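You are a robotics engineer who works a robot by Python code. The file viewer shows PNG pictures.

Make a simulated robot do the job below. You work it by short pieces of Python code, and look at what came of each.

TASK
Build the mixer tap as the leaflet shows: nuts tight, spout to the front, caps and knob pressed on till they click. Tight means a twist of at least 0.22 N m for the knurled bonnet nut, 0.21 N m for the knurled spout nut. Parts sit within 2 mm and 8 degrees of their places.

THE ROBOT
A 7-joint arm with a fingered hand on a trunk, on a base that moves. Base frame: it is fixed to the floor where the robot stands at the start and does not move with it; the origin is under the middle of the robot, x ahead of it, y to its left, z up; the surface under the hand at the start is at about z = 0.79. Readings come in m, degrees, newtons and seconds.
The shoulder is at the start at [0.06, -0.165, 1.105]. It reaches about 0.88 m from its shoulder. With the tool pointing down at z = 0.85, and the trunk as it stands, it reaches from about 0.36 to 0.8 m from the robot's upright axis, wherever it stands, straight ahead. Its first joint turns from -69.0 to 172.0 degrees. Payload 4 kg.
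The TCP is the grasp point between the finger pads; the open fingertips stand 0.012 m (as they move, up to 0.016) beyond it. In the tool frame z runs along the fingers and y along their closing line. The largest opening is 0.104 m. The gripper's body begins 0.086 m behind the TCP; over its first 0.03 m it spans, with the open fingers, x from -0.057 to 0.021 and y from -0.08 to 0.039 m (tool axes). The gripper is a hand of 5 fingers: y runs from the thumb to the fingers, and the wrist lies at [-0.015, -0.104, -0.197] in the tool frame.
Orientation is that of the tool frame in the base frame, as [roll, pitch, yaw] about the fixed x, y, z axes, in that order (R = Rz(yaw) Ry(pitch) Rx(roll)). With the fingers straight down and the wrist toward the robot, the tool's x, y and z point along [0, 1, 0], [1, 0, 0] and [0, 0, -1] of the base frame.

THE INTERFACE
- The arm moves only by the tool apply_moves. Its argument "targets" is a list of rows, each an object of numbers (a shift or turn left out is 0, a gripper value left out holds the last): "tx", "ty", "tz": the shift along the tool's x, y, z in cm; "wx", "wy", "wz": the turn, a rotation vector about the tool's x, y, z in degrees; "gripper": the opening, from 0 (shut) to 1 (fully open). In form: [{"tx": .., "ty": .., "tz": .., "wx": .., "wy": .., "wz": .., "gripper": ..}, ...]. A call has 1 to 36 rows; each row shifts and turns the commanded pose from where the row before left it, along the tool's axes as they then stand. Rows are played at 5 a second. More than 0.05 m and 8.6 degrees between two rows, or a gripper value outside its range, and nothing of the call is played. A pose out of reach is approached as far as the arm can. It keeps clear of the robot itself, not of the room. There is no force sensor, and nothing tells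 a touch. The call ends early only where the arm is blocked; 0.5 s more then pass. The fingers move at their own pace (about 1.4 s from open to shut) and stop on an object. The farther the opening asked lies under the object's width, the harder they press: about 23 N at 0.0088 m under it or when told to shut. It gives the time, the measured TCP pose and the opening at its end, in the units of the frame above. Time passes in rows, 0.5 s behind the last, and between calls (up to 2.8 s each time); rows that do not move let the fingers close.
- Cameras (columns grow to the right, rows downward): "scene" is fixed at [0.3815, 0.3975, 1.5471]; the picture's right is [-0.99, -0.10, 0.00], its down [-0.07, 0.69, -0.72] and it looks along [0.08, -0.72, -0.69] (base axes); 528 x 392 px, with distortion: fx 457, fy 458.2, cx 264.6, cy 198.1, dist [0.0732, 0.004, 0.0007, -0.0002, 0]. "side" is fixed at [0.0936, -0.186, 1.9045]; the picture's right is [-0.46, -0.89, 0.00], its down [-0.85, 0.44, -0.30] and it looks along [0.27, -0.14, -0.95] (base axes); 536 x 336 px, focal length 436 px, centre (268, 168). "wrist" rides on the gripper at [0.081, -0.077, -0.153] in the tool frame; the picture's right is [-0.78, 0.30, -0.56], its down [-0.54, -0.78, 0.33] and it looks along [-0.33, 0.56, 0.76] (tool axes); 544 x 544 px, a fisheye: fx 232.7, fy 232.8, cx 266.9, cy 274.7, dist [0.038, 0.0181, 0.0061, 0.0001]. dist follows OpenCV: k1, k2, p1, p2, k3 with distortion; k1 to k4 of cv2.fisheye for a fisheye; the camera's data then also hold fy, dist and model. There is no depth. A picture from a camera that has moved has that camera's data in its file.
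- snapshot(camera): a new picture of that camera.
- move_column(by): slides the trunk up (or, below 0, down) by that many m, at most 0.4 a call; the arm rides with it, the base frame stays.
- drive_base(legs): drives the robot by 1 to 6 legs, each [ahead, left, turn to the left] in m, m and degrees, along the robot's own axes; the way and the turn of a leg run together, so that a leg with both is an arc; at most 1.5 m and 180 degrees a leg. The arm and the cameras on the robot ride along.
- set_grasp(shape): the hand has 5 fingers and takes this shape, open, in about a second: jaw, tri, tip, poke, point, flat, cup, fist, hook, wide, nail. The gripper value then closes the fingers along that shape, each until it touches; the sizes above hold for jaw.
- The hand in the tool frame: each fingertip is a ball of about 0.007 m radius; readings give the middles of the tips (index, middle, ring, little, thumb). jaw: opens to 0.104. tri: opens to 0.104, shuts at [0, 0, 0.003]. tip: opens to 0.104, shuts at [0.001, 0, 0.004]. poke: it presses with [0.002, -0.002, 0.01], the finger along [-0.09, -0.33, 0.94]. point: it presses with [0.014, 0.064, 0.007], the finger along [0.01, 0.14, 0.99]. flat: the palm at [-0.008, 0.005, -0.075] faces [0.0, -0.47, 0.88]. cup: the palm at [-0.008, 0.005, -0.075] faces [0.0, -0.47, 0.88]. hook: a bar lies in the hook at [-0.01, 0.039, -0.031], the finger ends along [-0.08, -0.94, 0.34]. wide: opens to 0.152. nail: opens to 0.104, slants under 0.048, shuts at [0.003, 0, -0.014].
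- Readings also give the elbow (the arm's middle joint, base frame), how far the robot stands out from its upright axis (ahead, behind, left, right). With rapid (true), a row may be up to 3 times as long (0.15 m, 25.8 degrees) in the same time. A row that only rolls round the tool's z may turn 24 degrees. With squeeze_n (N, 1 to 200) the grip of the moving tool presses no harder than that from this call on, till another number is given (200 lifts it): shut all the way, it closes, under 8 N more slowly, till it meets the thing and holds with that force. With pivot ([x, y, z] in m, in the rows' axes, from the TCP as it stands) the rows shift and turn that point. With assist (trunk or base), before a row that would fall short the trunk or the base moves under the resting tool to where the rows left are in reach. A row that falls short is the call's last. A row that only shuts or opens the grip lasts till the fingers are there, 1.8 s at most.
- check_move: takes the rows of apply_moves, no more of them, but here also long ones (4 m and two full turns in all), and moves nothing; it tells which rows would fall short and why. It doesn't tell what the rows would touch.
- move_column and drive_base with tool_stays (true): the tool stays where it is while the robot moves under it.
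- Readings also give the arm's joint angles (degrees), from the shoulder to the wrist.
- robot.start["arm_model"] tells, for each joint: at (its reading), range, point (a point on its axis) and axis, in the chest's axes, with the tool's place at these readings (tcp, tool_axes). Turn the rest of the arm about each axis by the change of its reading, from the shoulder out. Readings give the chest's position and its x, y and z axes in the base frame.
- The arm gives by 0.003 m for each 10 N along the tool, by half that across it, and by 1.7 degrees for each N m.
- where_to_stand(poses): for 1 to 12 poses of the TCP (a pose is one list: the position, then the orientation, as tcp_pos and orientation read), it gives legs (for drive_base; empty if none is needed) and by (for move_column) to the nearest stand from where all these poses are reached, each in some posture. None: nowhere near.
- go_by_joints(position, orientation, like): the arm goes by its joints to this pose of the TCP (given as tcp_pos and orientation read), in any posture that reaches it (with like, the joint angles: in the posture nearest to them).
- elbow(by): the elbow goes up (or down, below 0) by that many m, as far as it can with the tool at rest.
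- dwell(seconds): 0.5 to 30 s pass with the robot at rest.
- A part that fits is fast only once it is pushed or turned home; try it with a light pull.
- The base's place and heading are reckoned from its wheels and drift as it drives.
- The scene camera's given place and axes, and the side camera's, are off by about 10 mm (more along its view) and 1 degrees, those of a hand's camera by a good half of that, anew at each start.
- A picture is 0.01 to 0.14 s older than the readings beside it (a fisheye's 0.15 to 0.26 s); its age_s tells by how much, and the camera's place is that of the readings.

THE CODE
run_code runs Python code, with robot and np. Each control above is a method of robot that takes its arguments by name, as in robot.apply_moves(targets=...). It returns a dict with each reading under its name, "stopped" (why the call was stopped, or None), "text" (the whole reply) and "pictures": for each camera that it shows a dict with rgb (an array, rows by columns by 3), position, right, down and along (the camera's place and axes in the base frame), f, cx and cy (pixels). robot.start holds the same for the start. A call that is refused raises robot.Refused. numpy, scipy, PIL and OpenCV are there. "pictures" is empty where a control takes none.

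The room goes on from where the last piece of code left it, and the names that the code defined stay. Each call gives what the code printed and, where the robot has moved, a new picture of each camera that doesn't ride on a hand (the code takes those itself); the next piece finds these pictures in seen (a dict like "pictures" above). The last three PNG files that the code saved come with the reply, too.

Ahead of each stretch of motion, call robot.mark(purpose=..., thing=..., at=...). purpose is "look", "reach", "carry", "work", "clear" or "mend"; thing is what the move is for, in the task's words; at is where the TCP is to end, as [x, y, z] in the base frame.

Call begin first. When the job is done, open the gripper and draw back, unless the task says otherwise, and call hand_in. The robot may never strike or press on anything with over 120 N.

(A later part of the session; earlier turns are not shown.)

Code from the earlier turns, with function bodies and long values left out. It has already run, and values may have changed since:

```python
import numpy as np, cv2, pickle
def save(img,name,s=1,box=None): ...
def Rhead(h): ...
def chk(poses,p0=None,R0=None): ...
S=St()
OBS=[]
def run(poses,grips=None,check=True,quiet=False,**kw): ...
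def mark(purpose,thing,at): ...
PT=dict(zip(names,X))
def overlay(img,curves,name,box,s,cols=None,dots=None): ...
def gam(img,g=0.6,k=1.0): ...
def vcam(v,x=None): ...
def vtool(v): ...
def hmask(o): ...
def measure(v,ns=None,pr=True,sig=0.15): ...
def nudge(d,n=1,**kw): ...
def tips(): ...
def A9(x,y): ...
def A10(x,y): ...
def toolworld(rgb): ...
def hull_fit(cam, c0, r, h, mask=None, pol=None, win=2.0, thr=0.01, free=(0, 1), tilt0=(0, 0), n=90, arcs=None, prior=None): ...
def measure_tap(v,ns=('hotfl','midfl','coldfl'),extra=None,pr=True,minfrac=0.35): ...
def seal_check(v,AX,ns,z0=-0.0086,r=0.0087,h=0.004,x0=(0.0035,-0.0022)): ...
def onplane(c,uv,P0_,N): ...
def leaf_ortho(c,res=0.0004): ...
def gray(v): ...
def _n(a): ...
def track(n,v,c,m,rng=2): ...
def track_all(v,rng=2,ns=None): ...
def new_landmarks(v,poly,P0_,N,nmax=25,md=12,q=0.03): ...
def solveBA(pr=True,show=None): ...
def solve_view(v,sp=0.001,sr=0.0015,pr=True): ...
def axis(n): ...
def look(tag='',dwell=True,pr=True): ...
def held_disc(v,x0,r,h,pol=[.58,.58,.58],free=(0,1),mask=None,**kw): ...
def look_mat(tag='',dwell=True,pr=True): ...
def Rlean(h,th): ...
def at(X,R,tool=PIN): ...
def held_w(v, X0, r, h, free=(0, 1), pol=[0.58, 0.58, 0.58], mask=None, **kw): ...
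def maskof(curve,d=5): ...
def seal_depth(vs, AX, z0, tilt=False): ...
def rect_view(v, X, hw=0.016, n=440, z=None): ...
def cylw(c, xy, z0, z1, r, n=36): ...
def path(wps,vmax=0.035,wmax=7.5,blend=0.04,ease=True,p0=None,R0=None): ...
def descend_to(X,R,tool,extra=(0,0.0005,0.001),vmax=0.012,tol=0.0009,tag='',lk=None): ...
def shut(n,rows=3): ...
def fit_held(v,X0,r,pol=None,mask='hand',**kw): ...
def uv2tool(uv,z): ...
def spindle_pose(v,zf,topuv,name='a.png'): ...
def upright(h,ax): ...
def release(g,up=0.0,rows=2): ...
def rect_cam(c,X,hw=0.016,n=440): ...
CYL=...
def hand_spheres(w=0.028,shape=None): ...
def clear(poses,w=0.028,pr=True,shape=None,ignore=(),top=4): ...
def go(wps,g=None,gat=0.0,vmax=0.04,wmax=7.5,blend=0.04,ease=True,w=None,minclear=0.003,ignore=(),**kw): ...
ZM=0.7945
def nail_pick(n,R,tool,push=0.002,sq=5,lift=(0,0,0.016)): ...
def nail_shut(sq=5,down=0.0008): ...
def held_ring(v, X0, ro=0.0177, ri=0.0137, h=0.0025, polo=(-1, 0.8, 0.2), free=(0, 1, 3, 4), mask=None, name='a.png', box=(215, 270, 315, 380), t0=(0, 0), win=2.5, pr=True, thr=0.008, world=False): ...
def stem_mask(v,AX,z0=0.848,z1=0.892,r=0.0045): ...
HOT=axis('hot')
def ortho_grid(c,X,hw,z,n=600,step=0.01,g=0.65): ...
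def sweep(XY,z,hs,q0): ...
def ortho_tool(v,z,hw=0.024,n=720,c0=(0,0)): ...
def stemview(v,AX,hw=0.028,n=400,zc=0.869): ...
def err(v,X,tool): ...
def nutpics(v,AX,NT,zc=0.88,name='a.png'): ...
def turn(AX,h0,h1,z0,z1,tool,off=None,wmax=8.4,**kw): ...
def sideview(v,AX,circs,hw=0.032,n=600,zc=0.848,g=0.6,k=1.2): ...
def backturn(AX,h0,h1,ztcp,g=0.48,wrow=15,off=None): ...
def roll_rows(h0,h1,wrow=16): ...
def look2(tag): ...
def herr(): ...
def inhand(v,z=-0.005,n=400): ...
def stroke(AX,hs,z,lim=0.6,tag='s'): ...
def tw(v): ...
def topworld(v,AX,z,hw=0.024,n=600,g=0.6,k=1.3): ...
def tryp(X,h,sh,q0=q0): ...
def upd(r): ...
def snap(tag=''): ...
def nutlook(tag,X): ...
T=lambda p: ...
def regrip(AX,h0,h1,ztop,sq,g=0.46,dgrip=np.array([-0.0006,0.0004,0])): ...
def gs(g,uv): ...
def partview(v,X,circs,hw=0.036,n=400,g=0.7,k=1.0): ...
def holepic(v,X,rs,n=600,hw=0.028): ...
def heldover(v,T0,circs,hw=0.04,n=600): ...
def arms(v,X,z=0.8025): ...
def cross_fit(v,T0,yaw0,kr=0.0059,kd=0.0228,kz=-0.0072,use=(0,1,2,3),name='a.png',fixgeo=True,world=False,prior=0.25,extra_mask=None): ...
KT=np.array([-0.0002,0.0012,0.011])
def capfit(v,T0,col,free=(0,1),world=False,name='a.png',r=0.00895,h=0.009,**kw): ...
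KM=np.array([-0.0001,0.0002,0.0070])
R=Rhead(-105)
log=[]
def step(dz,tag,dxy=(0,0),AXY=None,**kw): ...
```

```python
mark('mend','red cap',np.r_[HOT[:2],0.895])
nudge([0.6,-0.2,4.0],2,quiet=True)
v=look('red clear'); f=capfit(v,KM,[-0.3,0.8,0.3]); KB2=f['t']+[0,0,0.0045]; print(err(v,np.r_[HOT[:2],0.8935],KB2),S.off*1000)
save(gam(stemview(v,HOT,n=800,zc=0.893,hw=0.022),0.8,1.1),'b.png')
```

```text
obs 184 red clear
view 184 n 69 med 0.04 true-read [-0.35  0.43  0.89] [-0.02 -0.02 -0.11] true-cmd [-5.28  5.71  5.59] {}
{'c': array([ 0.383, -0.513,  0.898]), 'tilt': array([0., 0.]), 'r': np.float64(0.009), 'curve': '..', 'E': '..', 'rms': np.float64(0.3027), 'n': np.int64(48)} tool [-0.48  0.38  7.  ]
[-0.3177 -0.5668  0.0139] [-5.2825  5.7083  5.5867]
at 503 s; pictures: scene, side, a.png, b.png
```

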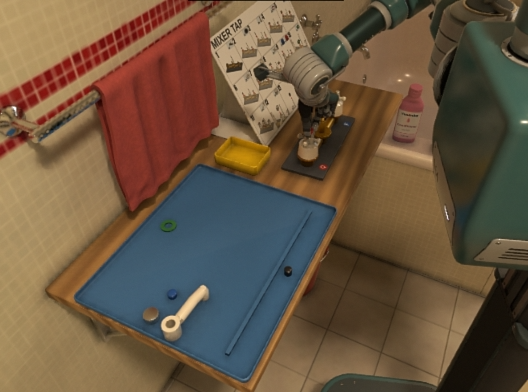

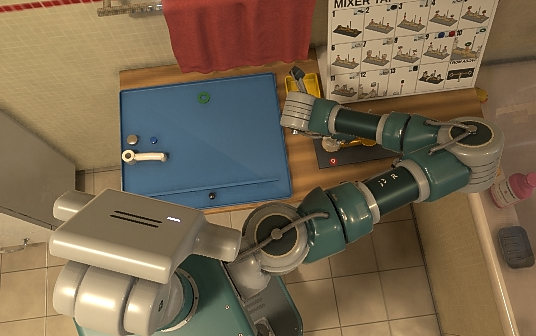

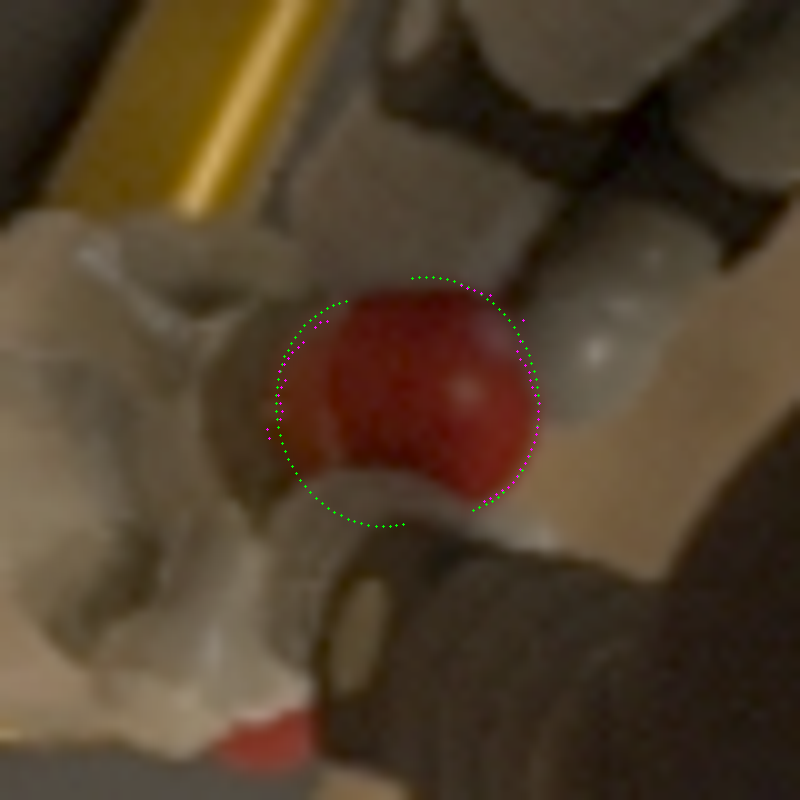

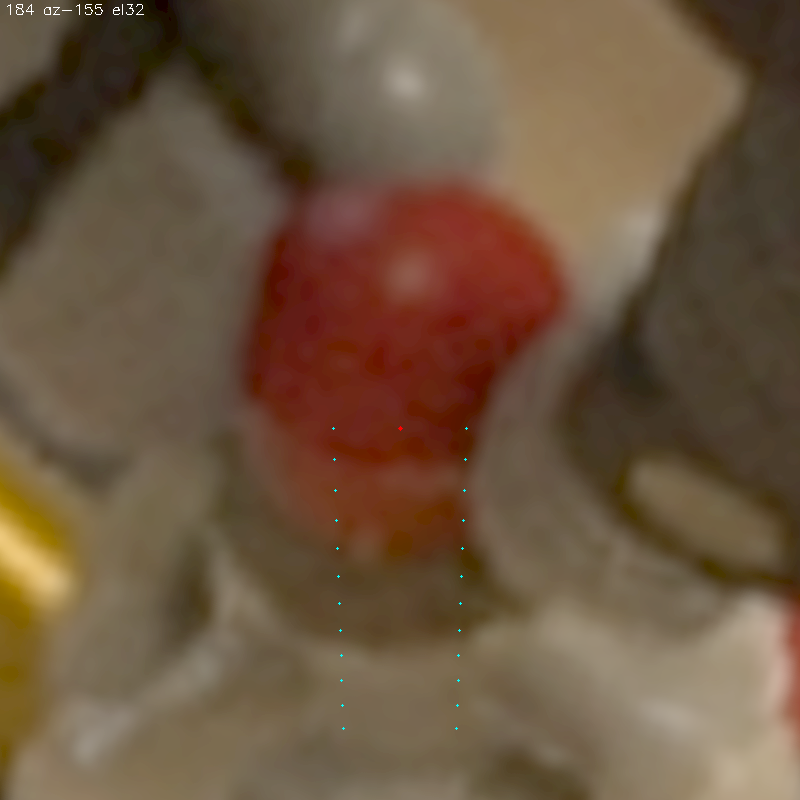

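```python
p0=S.p.copy(); d=np.array([-0.3,-0.5,0])*1e-3
run([(p0+d+[0,0,-z*1e-3],R) for z in (1.5,3.5,5.5,7.5,9,10)])
v=look('red reseated',pr=False); p,Rv=vtool(v); print(p,S.off*1000)
assert p[2]<0.8962
run([(S.p,R)]*3,[0.24,None,None],check=False,squeeze_n=200); print(S.last['width'])
nudge([0,0,15],3)
v=look('red on stem'); vA=v
def capon(v,AX,col,z0=0.888,name='a.png',h=0.009,r=0.00895):
    f=hull_fit(vcam(v),np.r_[AX[:2],z0],r,h,mask=hmask(OBS[v]),pol=col,free=(0,1)); c=vcam(v); d=np.r_[AX[:2],z0]-c.p; az=d[:2]/np.linalg.norm(d[:2]); o=(f['c'][:2]-AX[:2])*1000
    print('view',v,'along %.2f right %.2f (mm, at mid z %.4f) tan %.2f'%(o@az,o@np.array([az[1],-az[0]]),z0,np.linalg.norm(d[:2])/-d[2]),'rms %.2f n %d'%(f['rms'],f['n']))
    u=c.proj(f['c'][None])[0]
    if name: overlay(gam(c.rgb,0.6),[f['curve']],name,tuple(np.round(np.r_[u-40,u+40]).astype(int)),10,dots=f.get('E'))
    return f
f=capon(v,HOT,[-0.3,0.8,0.3])
```

```text
t 504.8 tcp [ 0.3832 -0.5137  0.895 ] head -104.9 err mm [-5.3  5.4  5.6] deg [ 0.19 -0.05  0.13] w 0.0113 stop None
obs 185 red reseated
[ 0.3829 -0.5137  0.8953] [-5.632   5.3008  5.9   ]
t 506.9 tcp [ 0.3833 -0.5137  0.8945] head -104.9 err mm [-5.2  5.4  5.1] deg [ 0.19 -0.05  0.13] w 0.0246 stop None
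0.0246
t 507.9 tcp [ 0.3834 -0.5145  0.9111] head -104.9 err mm [-5.1  4.6  6.7] deg [ 0.19 -0.05  0.13] w 0.0245 stop None
obs 186 red on stem
view 186 n 67 med 0.04 true-read [-1.31  0.82  0.23] [-0.01 -0.02 -0.09] true-cmd [-6.34  5.2   6.83] {}
view 186 along 0.68 right 0.31 (mm, at mid z 0.8880) tan 0.57 rms 0.16 n 59
at 508 s; pictures: scene, side, a.png
```

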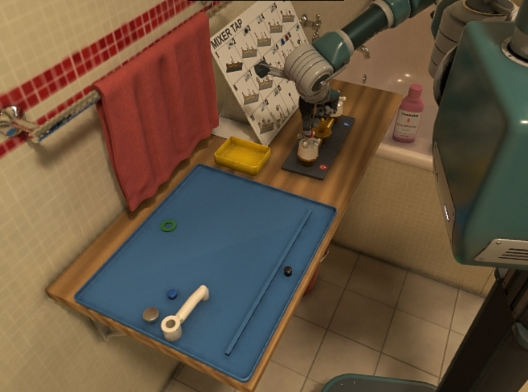

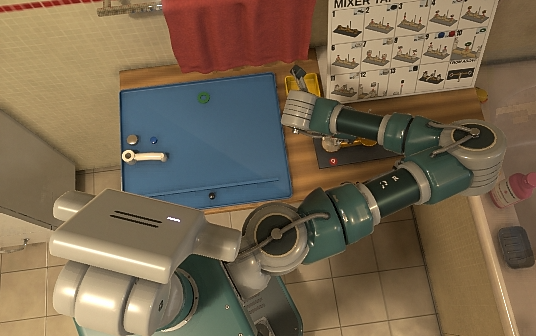

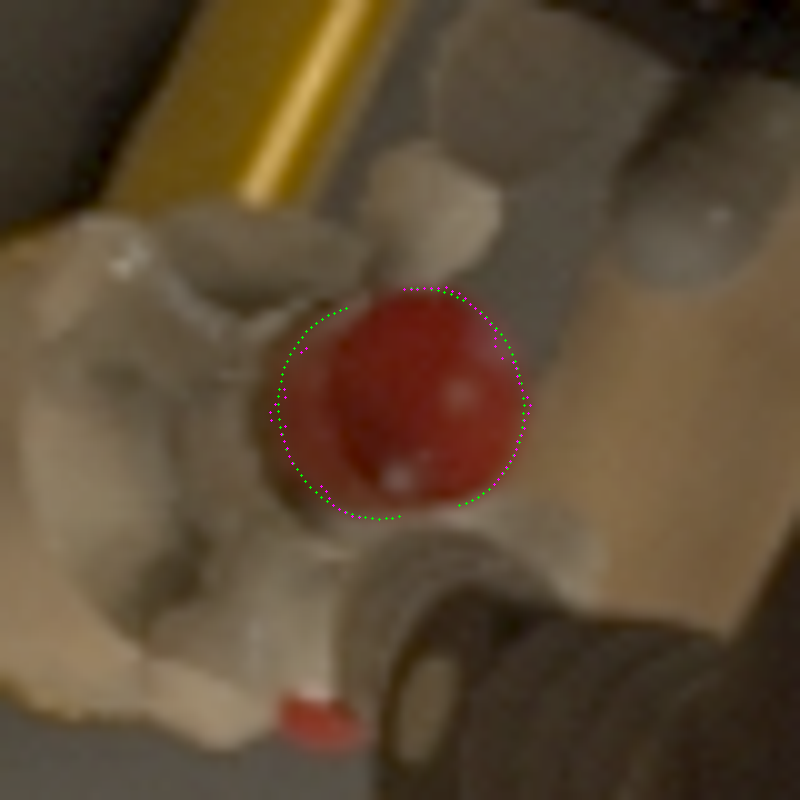

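```python
run([(S.p,R)]*2,[0.0,None],check=False,squeeze_n=10)
print(np.round(np.array(S.last['fingertips'])[[0,1,4]]*1000,1),S.last['width'])
```

```text
t 510.1 tcp [ 0.3835 -0.5147  0.911 ] head -104.9 err mm [-5.   4.4  6.6] deg [ 0.19 -0.05  0.13] w 0.0001 stop None
[[ 7.9  3.1  3.8]
 [-8.6  3.2  2.9]
 [-0.3 -4.4  2. ]] 0.0001
at 510 s; pictures: scene, side
```

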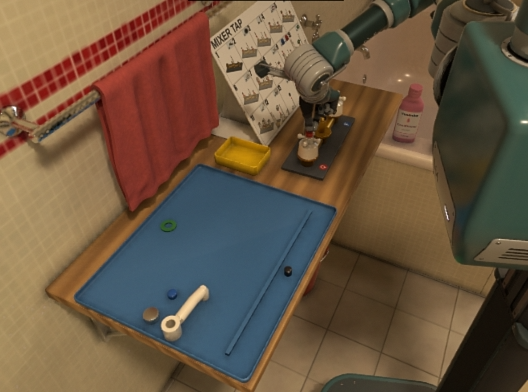

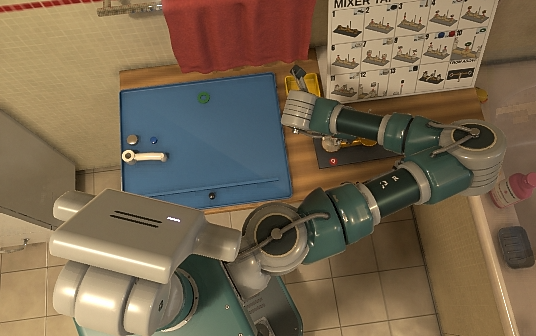

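```python
mark('work','red cap',np.r_[HOT[:2],0.902])
PTL=np.array([-0.0003,-0.0003,0.0105])
e=err(v,np.r_[HOT[:2]+[-0.0002,0.0002],0.8935],PTL); print(e)
log=[]
nudge([e[0],e[1],e[2]+1],2,quiet=True)
v=step(-7,'press1',squeeze_n=20)
v=step(-6,'press2')
save(np.hstack([gam(stemview(i,HOT,n=600,zc=0.886,hw=0.022),0.8,1.1) for i in log[-2:]]),'b.png'); save(gam(stemview(vA,HOT,n=600,zc=0.886,hw=0.022),0.8,1.1),'a.png')
```

```text
[ 0.4873  0.033  -7.2275]
obs 187 press1
press1 cmd z 0.8912 true z 0.9058 give 14.59 xy [ 384.3 -513.7] [[9.0, 2.1, 3.9], [-8.8, 2.2, 2.1], [0.4, -5.3, 2.9]] 0.0001
obs 188 press2
press2 cmd z 0.8852 true z 0.9055 give 20.30 xy [ 384.2 -513.6] [[9.0, 2.1, 3.9], [-8.8, 2.2, 2.1], [-0.2, -4.3, 2.0]] 0.0001
at 514 s; pictures: scene, side, b.png, a.png
```

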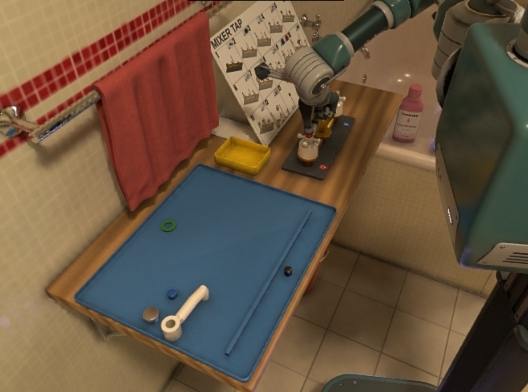

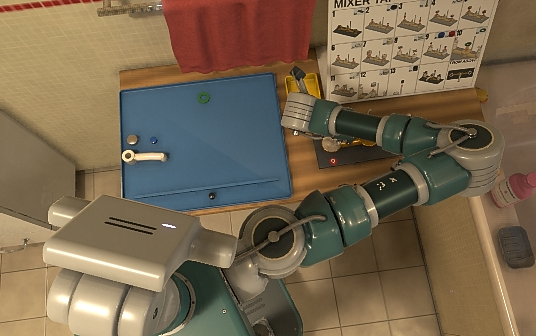

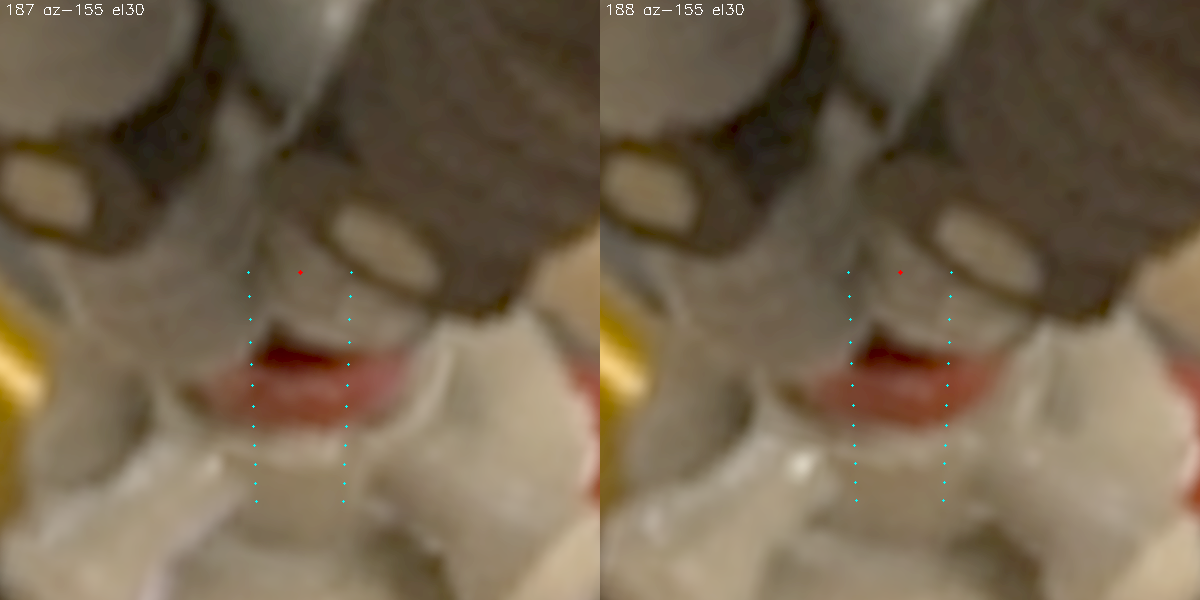

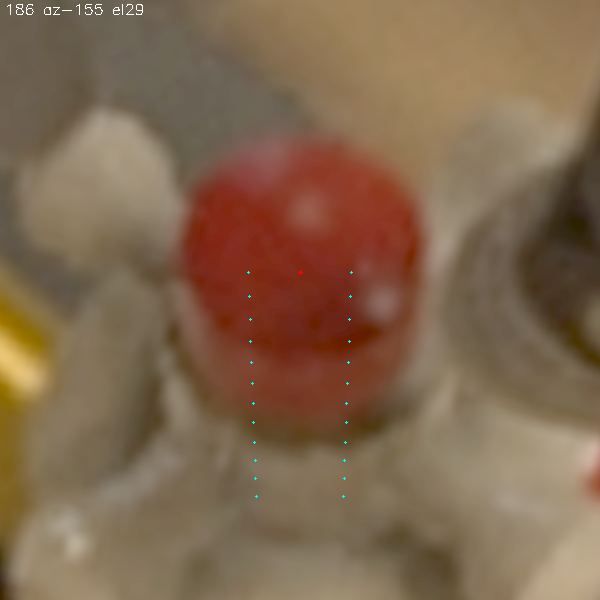

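```python
import inspect, linecache
ks=[k for k in linecache.cache if k.startswith('code')]
print(ks[-5:], len(ks))
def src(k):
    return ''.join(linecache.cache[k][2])
import re
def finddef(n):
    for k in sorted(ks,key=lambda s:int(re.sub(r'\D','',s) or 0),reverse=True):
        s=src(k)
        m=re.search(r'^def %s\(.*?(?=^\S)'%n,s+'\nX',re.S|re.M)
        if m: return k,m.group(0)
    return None
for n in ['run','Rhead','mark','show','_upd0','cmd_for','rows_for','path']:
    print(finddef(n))
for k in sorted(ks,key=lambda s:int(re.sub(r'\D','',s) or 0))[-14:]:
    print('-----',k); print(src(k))
```

```text
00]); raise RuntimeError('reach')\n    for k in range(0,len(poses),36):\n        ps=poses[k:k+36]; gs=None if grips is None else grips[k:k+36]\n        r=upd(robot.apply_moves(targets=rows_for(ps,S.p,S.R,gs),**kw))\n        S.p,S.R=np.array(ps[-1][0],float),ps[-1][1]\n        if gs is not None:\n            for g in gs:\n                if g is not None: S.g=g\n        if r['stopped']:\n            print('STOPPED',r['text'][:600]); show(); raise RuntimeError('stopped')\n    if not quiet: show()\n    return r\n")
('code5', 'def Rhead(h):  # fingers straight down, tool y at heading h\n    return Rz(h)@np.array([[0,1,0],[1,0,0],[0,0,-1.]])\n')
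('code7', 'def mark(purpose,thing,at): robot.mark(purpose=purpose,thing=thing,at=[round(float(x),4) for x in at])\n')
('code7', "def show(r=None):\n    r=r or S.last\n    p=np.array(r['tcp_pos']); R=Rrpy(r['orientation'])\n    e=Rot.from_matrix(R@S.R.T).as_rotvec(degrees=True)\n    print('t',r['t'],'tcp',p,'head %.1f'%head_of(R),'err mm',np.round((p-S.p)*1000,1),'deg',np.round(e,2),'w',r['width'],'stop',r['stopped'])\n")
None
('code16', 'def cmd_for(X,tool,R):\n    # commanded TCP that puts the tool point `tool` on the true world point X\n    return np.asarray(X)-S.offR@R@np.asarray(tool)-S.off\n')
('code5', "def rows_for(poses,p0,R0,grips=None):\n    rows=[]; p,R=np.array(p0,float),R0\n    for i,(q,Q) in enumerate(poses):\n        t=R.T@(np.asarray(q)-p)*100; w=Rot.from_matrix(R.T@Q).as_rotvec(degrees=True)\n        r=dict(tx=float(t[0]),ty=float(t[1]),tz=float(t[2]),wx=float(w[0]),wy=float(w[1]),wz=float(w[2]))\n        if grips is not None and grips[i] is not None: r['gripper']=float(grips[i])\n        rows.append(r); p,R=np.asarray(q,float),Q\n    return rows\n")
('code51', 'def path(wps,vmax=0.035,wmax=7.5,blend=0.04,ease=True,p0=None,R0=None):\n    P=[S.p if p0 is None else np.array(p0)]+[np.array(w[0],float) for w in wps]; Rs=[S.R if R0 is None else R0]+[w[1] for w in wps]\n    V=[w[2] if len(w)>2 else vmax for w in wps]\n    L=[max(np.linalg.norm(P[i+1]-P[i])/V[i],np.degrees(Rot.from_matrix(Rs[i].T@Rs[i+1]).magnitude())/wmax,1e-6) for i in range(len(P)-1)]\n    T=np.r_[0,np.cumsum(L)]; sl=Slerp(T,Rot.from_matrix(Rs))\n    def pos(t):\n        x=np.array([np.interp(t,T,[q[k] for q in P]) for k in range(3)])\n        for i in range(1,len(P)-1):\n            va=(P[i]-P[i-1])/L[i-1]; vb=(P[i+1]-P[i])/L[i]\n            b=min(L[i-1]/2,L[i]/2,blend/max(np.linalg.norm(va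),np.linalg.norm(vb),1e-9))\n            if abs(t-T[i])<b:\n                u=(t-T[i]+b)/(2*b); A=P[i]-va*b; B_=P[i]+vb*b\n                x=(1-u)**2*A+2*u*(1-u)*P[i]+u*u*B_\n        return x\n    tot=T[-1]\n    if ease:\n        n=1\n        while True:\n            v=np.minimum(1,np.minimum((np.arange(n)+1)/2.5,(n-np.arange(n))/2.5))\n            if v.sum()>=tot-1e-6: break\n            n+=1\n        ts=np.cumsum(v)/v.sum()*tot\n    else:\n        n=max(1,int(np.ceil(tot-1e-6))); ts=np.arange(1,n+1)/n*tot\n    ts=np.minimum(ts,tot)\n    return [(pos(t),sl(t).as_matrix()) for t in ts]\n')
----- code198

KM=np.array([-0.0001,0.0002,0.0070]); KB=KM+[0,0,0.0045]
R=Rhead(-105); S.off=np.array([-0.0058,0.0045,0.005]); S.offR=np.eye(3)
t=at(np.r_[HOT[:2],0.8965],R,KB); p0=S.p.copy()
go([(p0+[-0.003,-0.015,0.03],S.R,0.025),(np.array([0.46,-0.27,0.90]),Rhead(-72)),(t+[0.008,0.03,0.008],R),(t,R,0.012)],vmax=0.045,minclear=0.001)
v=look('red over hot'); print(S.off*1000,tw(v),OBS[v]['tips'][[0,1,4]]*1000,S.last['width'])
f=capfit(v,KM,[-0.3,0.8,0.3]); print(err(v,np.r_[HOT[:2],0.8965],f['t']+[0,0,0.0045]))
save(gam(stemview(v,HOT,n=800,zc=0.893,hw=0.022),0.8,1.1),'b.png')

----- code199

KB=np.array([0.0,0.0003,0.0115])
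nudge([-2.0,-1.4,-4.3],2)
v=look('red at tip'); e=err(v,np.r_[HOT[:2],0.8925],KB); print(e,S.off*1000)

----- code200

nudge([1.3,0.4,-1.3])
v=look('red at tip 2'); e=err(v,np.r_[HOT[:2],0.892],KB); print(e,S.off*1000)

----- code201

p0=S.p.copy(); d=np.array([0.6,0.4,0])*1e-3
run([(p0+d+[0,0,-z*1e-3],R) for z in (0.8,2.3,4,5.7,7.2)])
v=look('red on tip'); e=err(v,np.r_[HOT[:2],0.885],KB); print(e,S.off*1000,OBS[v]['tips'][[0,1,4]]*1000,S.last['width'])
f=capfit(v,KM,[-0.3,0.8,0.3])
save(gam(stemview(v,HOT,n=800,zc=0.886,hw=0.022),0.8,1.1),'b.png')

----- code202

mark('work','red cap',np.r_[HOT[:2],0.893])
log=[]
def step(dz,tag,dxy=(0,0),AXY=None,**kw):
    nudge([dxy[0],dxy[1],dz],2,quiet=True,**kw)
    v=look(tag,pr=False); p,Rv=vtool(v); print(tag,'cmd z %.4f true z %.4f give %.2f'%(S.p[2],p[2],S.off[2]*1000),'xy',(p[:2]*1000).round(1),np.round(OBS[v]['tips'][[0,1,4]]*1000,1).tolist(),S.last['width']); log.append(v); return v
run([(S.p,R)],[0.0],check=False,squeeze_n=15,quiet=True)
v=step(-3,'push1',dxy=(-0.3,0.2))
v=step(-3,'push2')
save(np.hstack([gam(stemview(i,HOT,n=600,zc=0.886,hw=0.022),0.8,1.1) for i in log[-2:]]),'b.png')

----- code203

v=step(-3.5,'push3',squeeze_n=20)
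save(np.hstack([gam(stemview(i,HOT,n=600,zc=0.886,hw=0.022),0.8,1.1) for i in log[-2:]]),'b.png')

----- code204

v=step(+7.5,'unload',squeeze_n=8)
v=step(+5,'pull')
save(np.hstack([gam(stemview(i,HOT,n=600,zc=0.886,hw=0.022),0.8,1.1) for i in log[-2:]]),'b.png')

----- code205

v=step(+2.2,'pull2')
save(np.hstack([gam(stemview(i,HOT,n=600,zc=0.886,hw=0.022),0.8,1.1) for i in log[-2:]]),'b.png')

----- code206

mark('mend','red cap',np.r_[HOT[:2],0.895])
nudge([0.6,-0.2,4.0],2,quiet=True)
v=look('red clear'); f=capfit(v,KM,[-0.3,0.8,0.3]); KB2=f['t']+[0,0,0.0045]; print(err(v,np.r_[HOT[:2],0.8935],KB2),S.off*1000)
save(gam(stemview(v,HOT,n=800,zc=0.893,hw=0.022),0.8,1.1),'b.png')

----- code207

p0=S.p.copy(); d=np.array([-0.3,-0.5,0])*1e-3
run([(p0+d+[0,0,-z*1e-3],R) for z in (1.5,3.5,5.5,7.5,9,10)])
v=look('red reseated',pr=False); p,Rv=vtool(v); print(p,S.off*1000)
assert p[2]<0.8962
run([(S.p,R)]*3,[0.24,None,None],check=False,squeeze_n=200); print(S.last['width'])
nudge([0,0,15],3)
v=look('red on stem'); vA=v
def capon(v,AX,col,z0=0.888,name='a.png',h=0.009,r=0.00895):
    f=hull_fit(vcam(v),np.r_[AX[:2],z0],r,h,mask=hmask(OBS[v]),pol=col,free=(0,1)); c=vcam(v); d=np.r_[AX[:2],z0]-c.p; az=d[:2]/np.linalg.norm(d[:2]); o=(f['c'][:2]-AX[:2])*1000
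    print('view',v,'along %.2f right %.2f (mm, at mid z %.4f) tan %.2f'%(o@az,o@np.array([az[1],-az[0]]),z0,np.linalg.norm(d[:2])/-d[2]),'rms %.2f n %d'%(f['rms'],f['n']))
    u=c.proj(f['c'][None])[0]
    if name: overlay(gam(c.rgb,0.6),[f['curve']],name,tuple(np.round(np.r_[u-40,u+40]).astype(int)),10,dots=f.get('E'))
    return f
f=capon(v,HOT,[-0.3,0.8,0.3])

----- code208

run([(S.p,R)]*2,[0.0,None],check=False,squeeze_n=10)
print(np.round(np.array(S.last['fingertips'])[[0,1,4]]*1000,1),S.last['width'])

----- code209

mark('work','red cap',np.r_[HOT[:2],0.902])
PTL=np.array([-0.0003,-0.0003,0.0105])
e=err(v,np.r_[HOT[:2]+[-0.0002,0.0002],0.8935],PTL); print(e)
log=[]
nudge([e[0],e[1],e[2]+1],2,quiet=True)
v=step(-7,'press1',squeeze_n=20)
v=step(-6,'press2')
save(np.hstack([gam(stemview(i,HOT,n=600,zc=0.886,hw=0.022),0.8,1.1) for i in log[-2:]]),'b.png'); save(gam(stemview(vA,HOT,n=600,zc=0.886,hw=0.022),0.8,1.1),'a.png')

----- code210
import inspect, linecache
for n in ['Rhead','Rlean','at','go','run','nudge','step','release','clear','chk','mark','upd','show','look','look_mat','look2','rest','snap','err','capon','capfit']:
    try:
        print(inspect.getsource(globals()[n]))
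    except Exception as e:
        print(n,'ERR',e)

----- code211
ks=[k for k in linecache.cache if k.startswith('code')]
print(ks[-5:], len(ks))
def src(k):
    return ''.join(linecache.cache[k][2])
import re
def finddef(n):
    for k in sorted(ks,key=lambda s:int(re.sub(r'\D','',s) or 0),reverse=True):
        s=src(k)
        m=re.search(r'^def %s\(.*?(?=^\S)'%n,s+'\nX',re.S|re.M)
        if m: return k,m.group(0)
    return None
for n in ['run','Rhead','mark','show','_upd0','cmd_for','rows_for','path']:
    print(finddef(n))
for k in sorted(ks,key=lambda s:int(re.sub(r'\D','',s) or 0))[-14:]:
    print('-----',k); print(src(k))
at 514 s; pictures: none, as the robot has not moved
```

```python
print(len(OBS),[ (i,OBS[i].get('tag')) for i in range(174,len(OBS))])
save(np.hstack([gam(stemview(i,HOT,n=600,zc=0.886,hw=0.016),0.7,1.1) for i in (vA,188)]),'b.png')
save(OBS[188]['rgb'] if 'rgb' in OBS[188] else vcam(188).rgb,'c.png')
```

```text
189 [(174, 'red over hot'), (175, 'red at tip'), (176, 'red at tip 2'), (177, 'red on tip'), (178, 'push1'), (179, 'push2'), (180, 'push3'), (181, 'unload'), (182, 'pull'), (183, 'pull2'), (184, 'red clear'), (185, 'red reseated'), (186, 'red on stem'), (187, 'press1'), (188, 'press2')]
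at 514 s; pictures: b.png, c.png
```

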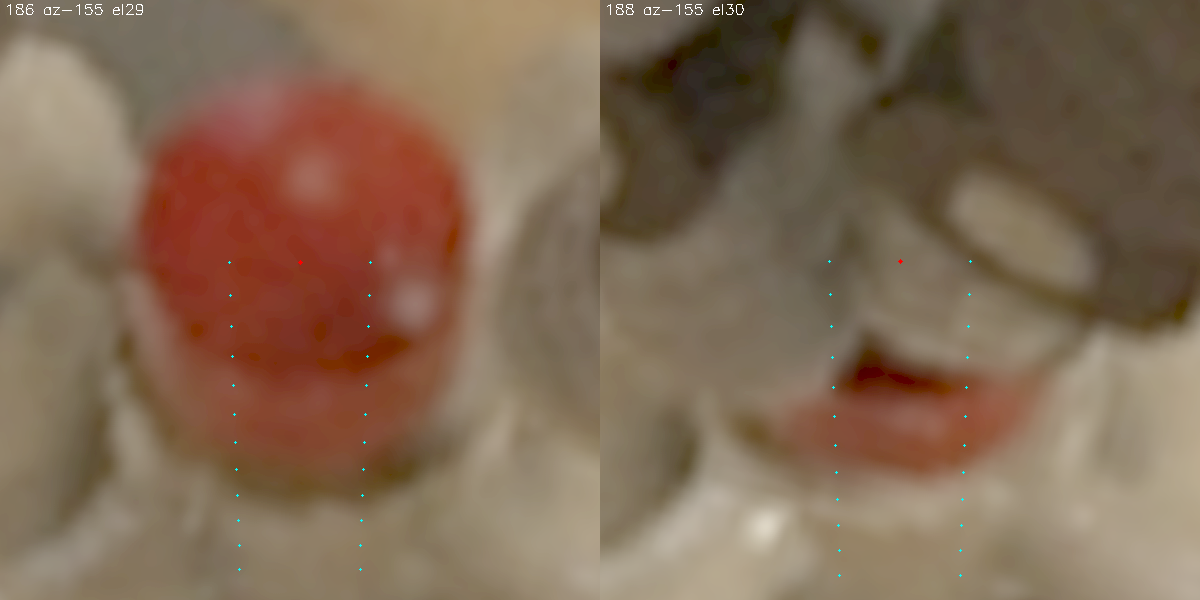

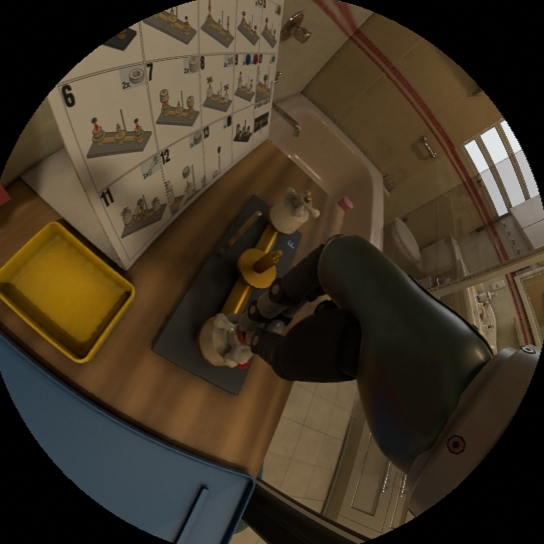

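```python
R=Rhead(-105)
p0=S.p.copy()
run([(p0+[0,0,z*1e-3],R) for z in (4,10,16,19,20,20)],[None,None,None,0.26,None,None],check=False,squeeze_n=200)
v=look('red pressed'); vB=v; p,Rv=vtool(v); print(p,S.off*1000,S.last['width'])
f=capon(v,HOT,[-0.3,0.8,0.3])
save(np.hstack([gam(stemview(i,HOT,n=600,zc=0.886,hw=0.016),0.7,1.1) for i in (vA,vB)]),'b.png')
```

```text
t 515.4 tcp [ 0.3829 -0.515   0.9109] head -105.0 err mm [-6.1  4.   5.7] deg [ 0.19 -0.05  0.03] w 0.0249 stop None
obs 189 red pressed
view 189 n 66 med 0.04 true-read [ 0.02  0.54 -0.41] [-0.03 -0.01 -0.  ] true-cmd [-5.99  4.68  5.22] {}
[ 0.383  -0.5143  0.9104] [-5.9934  4.6822  5.2171] 0.0252
view 189 along 0.16 right -0.38 (mm, at mid z 0.8880) tan 0.57 rms 0.18 n 44
at 516 s; pictures: scene, side, a.png, b.png
```

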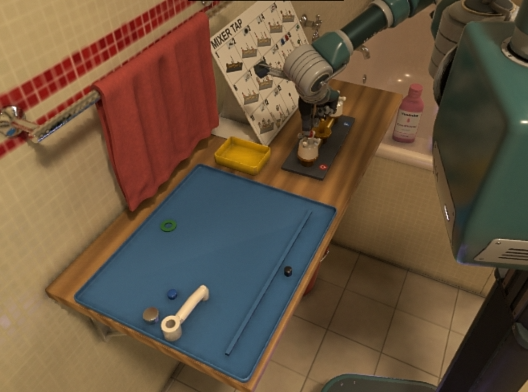

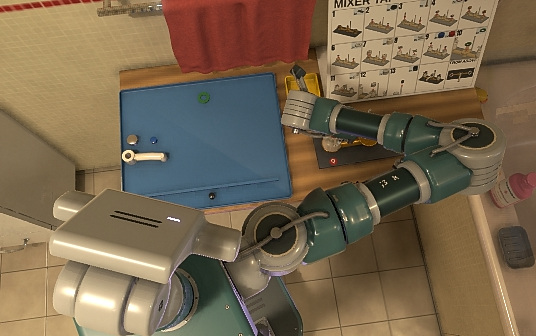

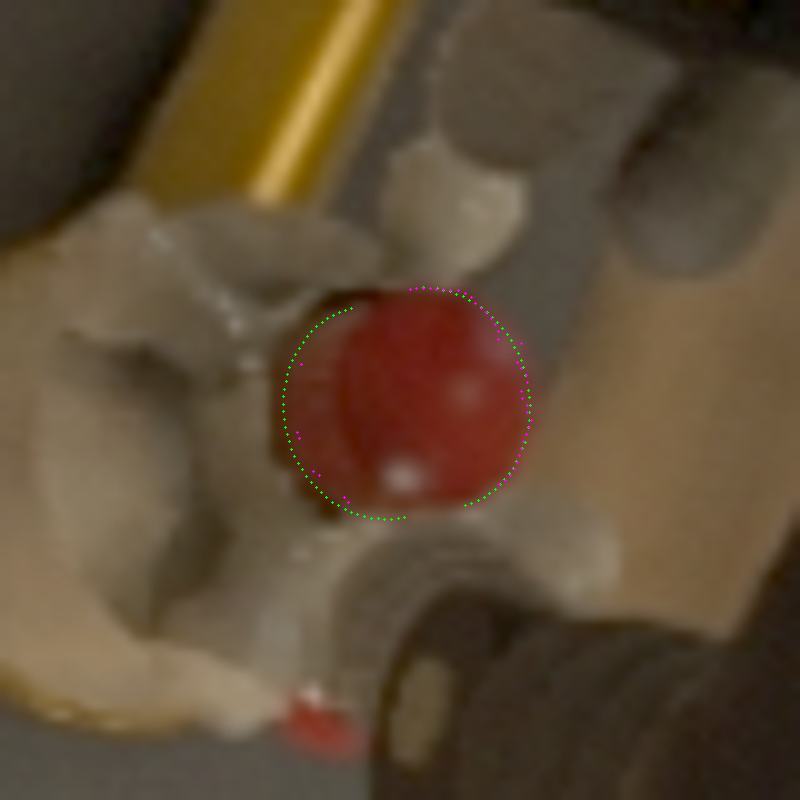

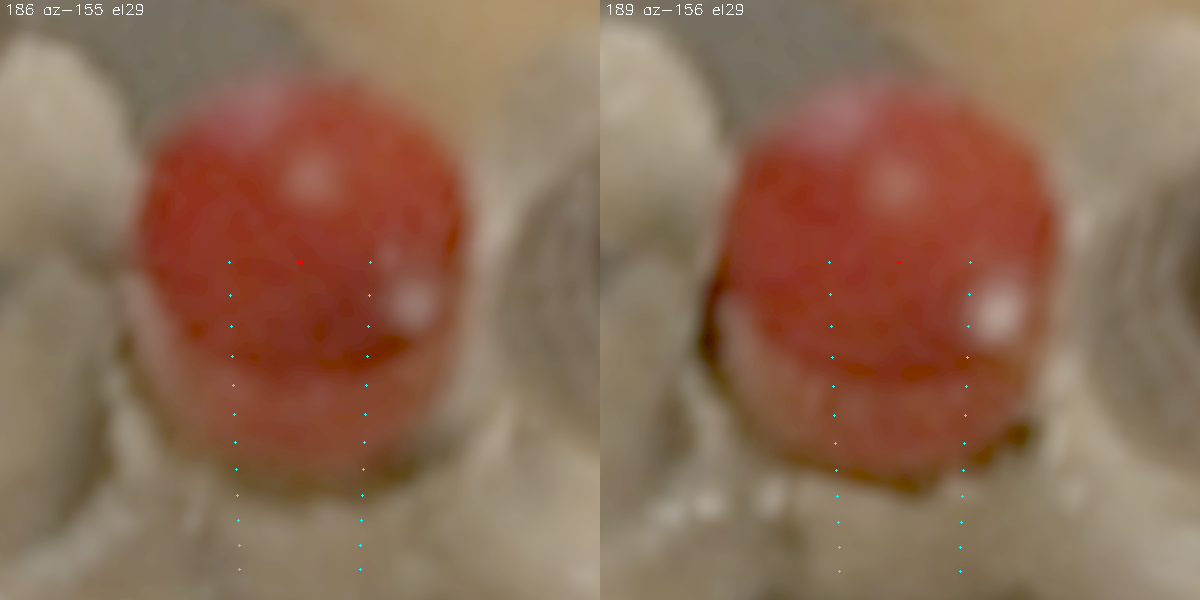

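```python
mark('work','red cap',np.r_[HOT[:2],0.895])
p0=S.p.copy(); d=np.array([-0.2,0.8,0])*1e-3
run([(p0+d+[0,0,-z*1e-3],R) for z in (5,11,15,15.5)],check=False)
run([(S.p,R)],[0.0],check=False,squeeze_n=3)
log=[]
v=look('red pinch',pr=False); log.append(v); p,Rv=vtool(v); print(p,S.off*1000,S.last['width'],np.round(OBS[v]['tips'][[0,1,4]]*1000,1).tolist())
f=capon(v,HOT,[-0.3,0.8,0.3])
save(np.hstack([gam(stemview(i,HOT,n=600,zc=0.886,hw=0.016),0.7,1.1) for i in (vB,v)]),'b.png')
```

```text
t 516.8 tcp [ 0.3828 -0.5138  0.895 ] head -105.1 err mm [-6.   4.4  5.3] deg [ 0.1  -0.03 -0.07] w 0.0252 stop None
t 518.1 tcp [ 0.3826 -0.5139  0.8952] head -105.1 err mm [-6.2  4.3  5.5] deg [ 0.19 -0.05 -0.07] w 0.0127 stop None
obs 190 red pinch
[ 0.3824 -0.513   0.8947] [-6.417   5.1622  5.0085] 0.0122 [[8.8, 10.3, 3.7], [-9.2, 11.0, 3.1], [0.5, -15.8, 3.4]]
view 190 along -0.32 right 0.74 (mm, at mid z 0.8880) tan 0.63 rms 0.17 n 33
at 519 s; pictures: scene, side, a.png, b.png
```

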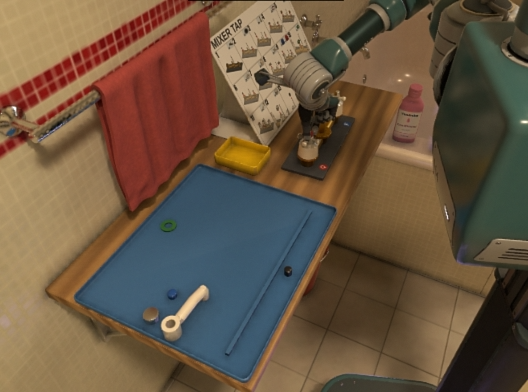

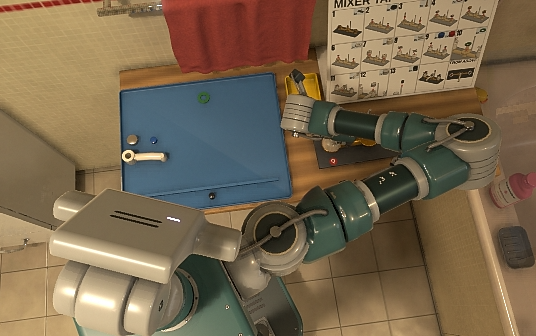

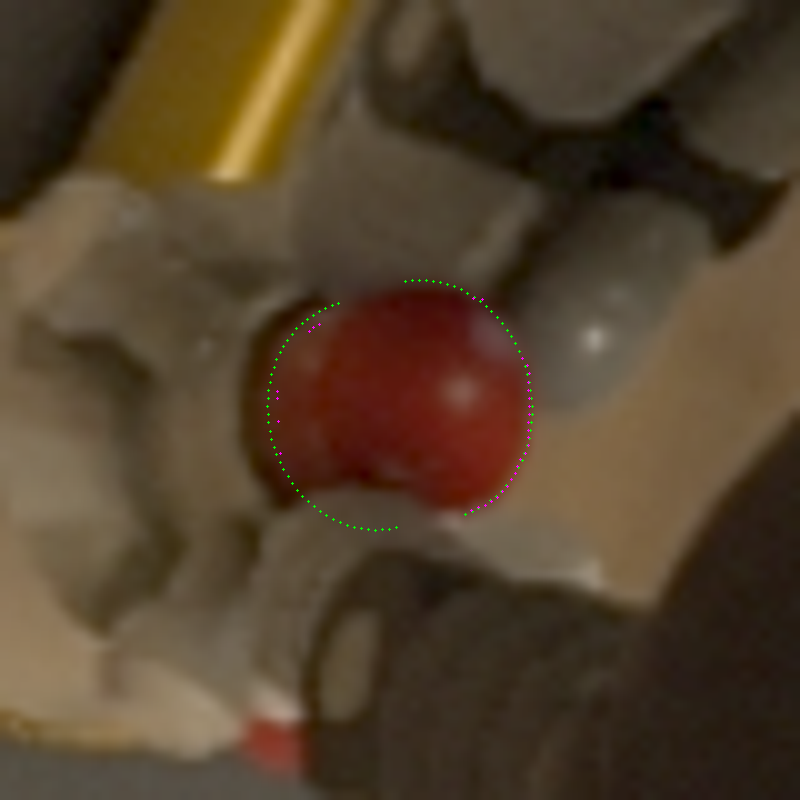

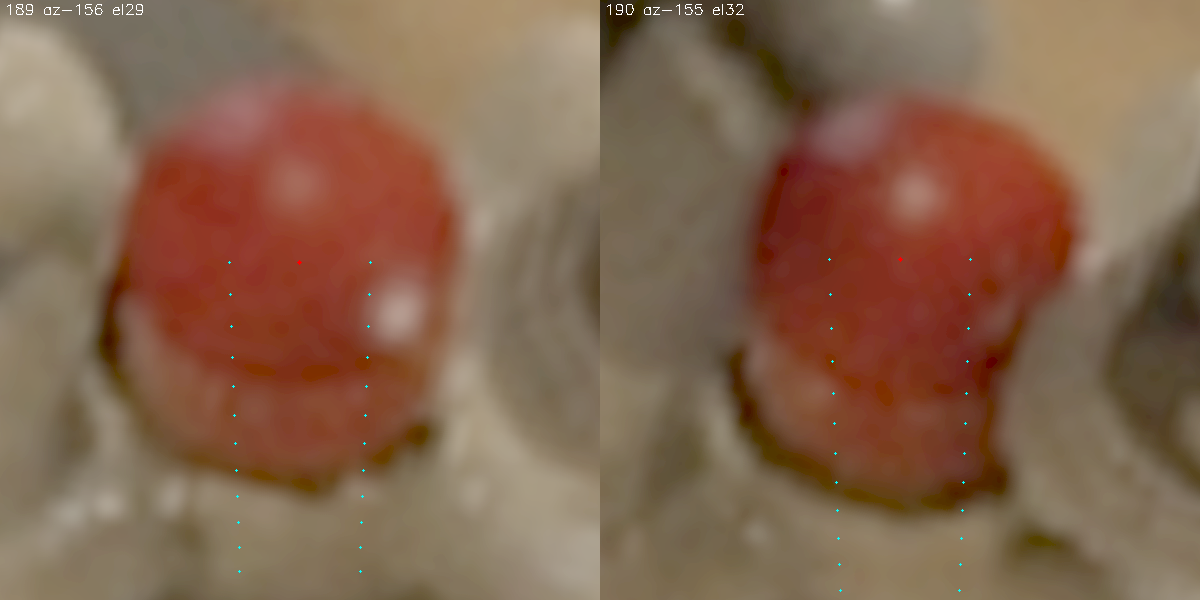

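```python
v=step(+6,'light pull')
f=capon(v,HOT,[-0.3,0.8,0.3])
save(np.hstack([gam(stemview(i,HOT,n=600,zc=0.886,hw=0.018),0.7,1.1) for i in log[-2:]]),'b.png')
```

```text
obs 191 light pull
light pull cmd z 0.8957 true z 0.9005 give 4.83 xy [ 383.3 -513.2] [[8.8, 10.3, 3.7], [-9.5, 11.5, 4.0], [0.5, -15.8, 3.4]] 0.0118
view 191 along 0.39 right 0.60 (mm, at mid z 0.8880) tan 0.61 rms 0.12 n 33
at 520 s; pictures: scene, side, a.png, b.png
```

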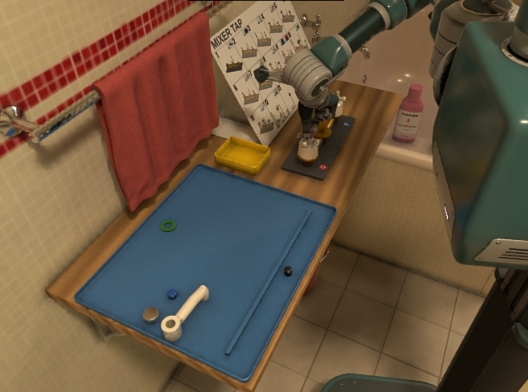

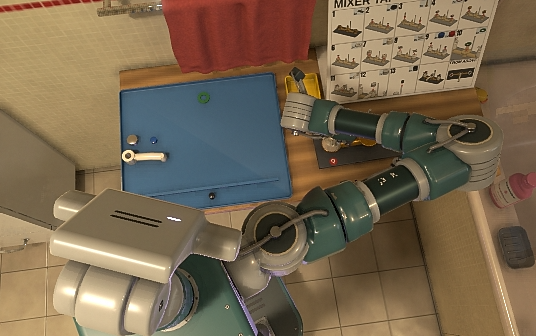

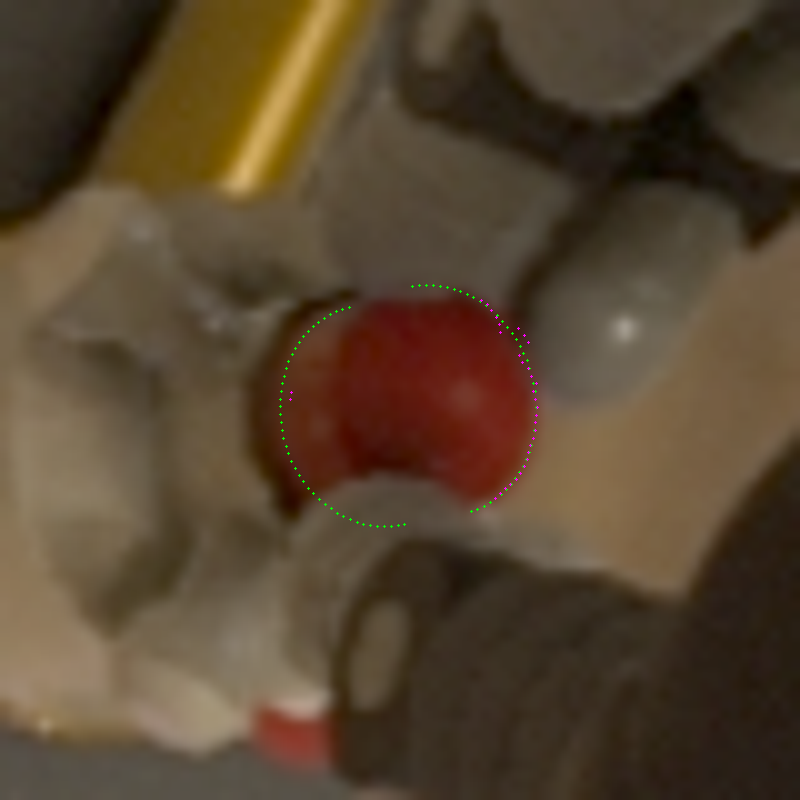

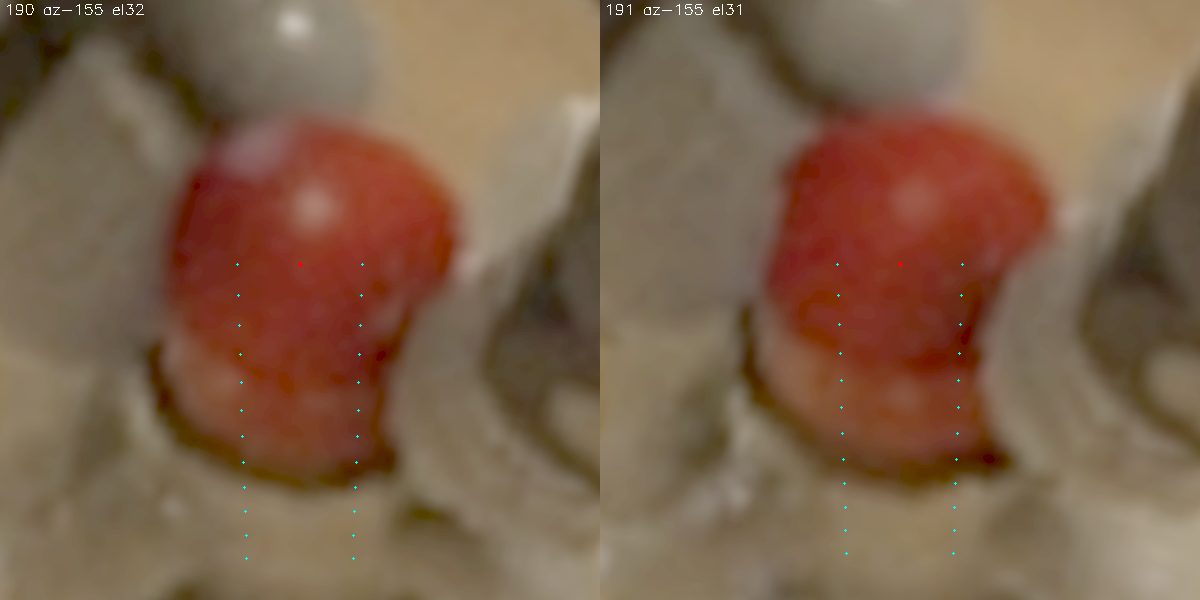

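```python
mark('clear','red cap',np.r_[HOT[:2],0.915])
p0=S.p.copy()
run([(p0,R),(p0+[0,0,0.002],R),(p0+[0,0,0.008],R)],[0.27,None,None],check=False,squeeze_n=200)
CYL['hotcap']=(HOT[0],HOT[1],0.009,0.894)
mark('reach','blue cap',np.r_[PT['blue'][:2],0.8055])
R=Rhead(-63); S.off=np.array([-0.006,0.0052,0.0065]); S.offR=np.eye(3)
t=at(np.r_[PT['blue'][:2],ZM+0.017],R,KT)
wps=[(S.p+[0.004,0.008,0.012],S.R,0.02),(np.array([0.47,-0.38,0.905]),Rhead(-85)),(t+[-0.006,-0.012,0.030],R),(t,R,0.018)]
ps=path(wps,0.045); clear(ps,0.028,ignore=('blue',),top=6); print(chk(ps,S.p,S.R))
go(wps,vmax=0.045,w=0.028,ignore=('blue','hotcap','hotsp'))
v=look_mat('above blue'); print(S.off*1000,tw(v),OBS[v]['tips'][[0,1,4]]*1000)
BLUE=[0.3,0.1,-0.5]
f=capfit(v,np.r_[PT['blue'][:2],ZM+0.0045],BLUE,world=True)
```

```text
t 522.2 tcp [ 0.3823 -0.514   0.9097] head -105.0 err mm [-6.5  4.2  6. ] deg [ 0.19 -0.05  0.03] w 0.0276 stop None
{'hotcap': (0.009, 'tip1'), 'hotsp': (0.0133, 'tip1'), 'hotcr': (0.0173, 'tipT'), 'spout2': (0.0213, 'IP'), 'snut': (0.024, 'tipT'), 'spout3': (0.0254, 'IP')}
every row is in reach
t 525.7 tcp [ 0.6193 -0.0983  0.8222] head -62.8 err mm [-6.8  6.8  6.2] deg [0.18 0.09 0.23] w 0.0276 stop None
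obs 192 above blue
view 192 n 2 med 0.05 true-read [-0.53 -0.63 -0.98] [-0.02  0.01 -0.22] true-cmd [-7.34  6.29  5.42] {'green': [0.1, 0.1], 'spout': [-0.0, -0.0]}
[-7.3382  6.2933  5.4182] [0.2  0.01 0.01] [[  9.8  21.1   4.5]
 [ -8.1  21.2   3.8]
 [ -0.3 -20.8   3.5]]
numpy/_core/fromnumeric.py:3860: RuntimeWarning: Mean of empty slice.
  return _methods._mean(a, axis=axis, dtype=dtype,
numpy/_core/_methods.py:144: RuntimeWarning: invalid value encountered in scalar divide
  ret = ret.dtype.type(ret / rcount)
{'c': array([ 0.6205, -0.1011,  0.799 ]), 'tilt': array([0., 0.]), 'r': np.float64(0.009), 'curve': '..', 'E': array([], shape=(0, 2), dtype=float64), 'rms': np.float64(nan), 'n': np.int64(0)} tool [ 0.46  2.85 22.41]
at 526 s; pictures: scene, side, a.png
```

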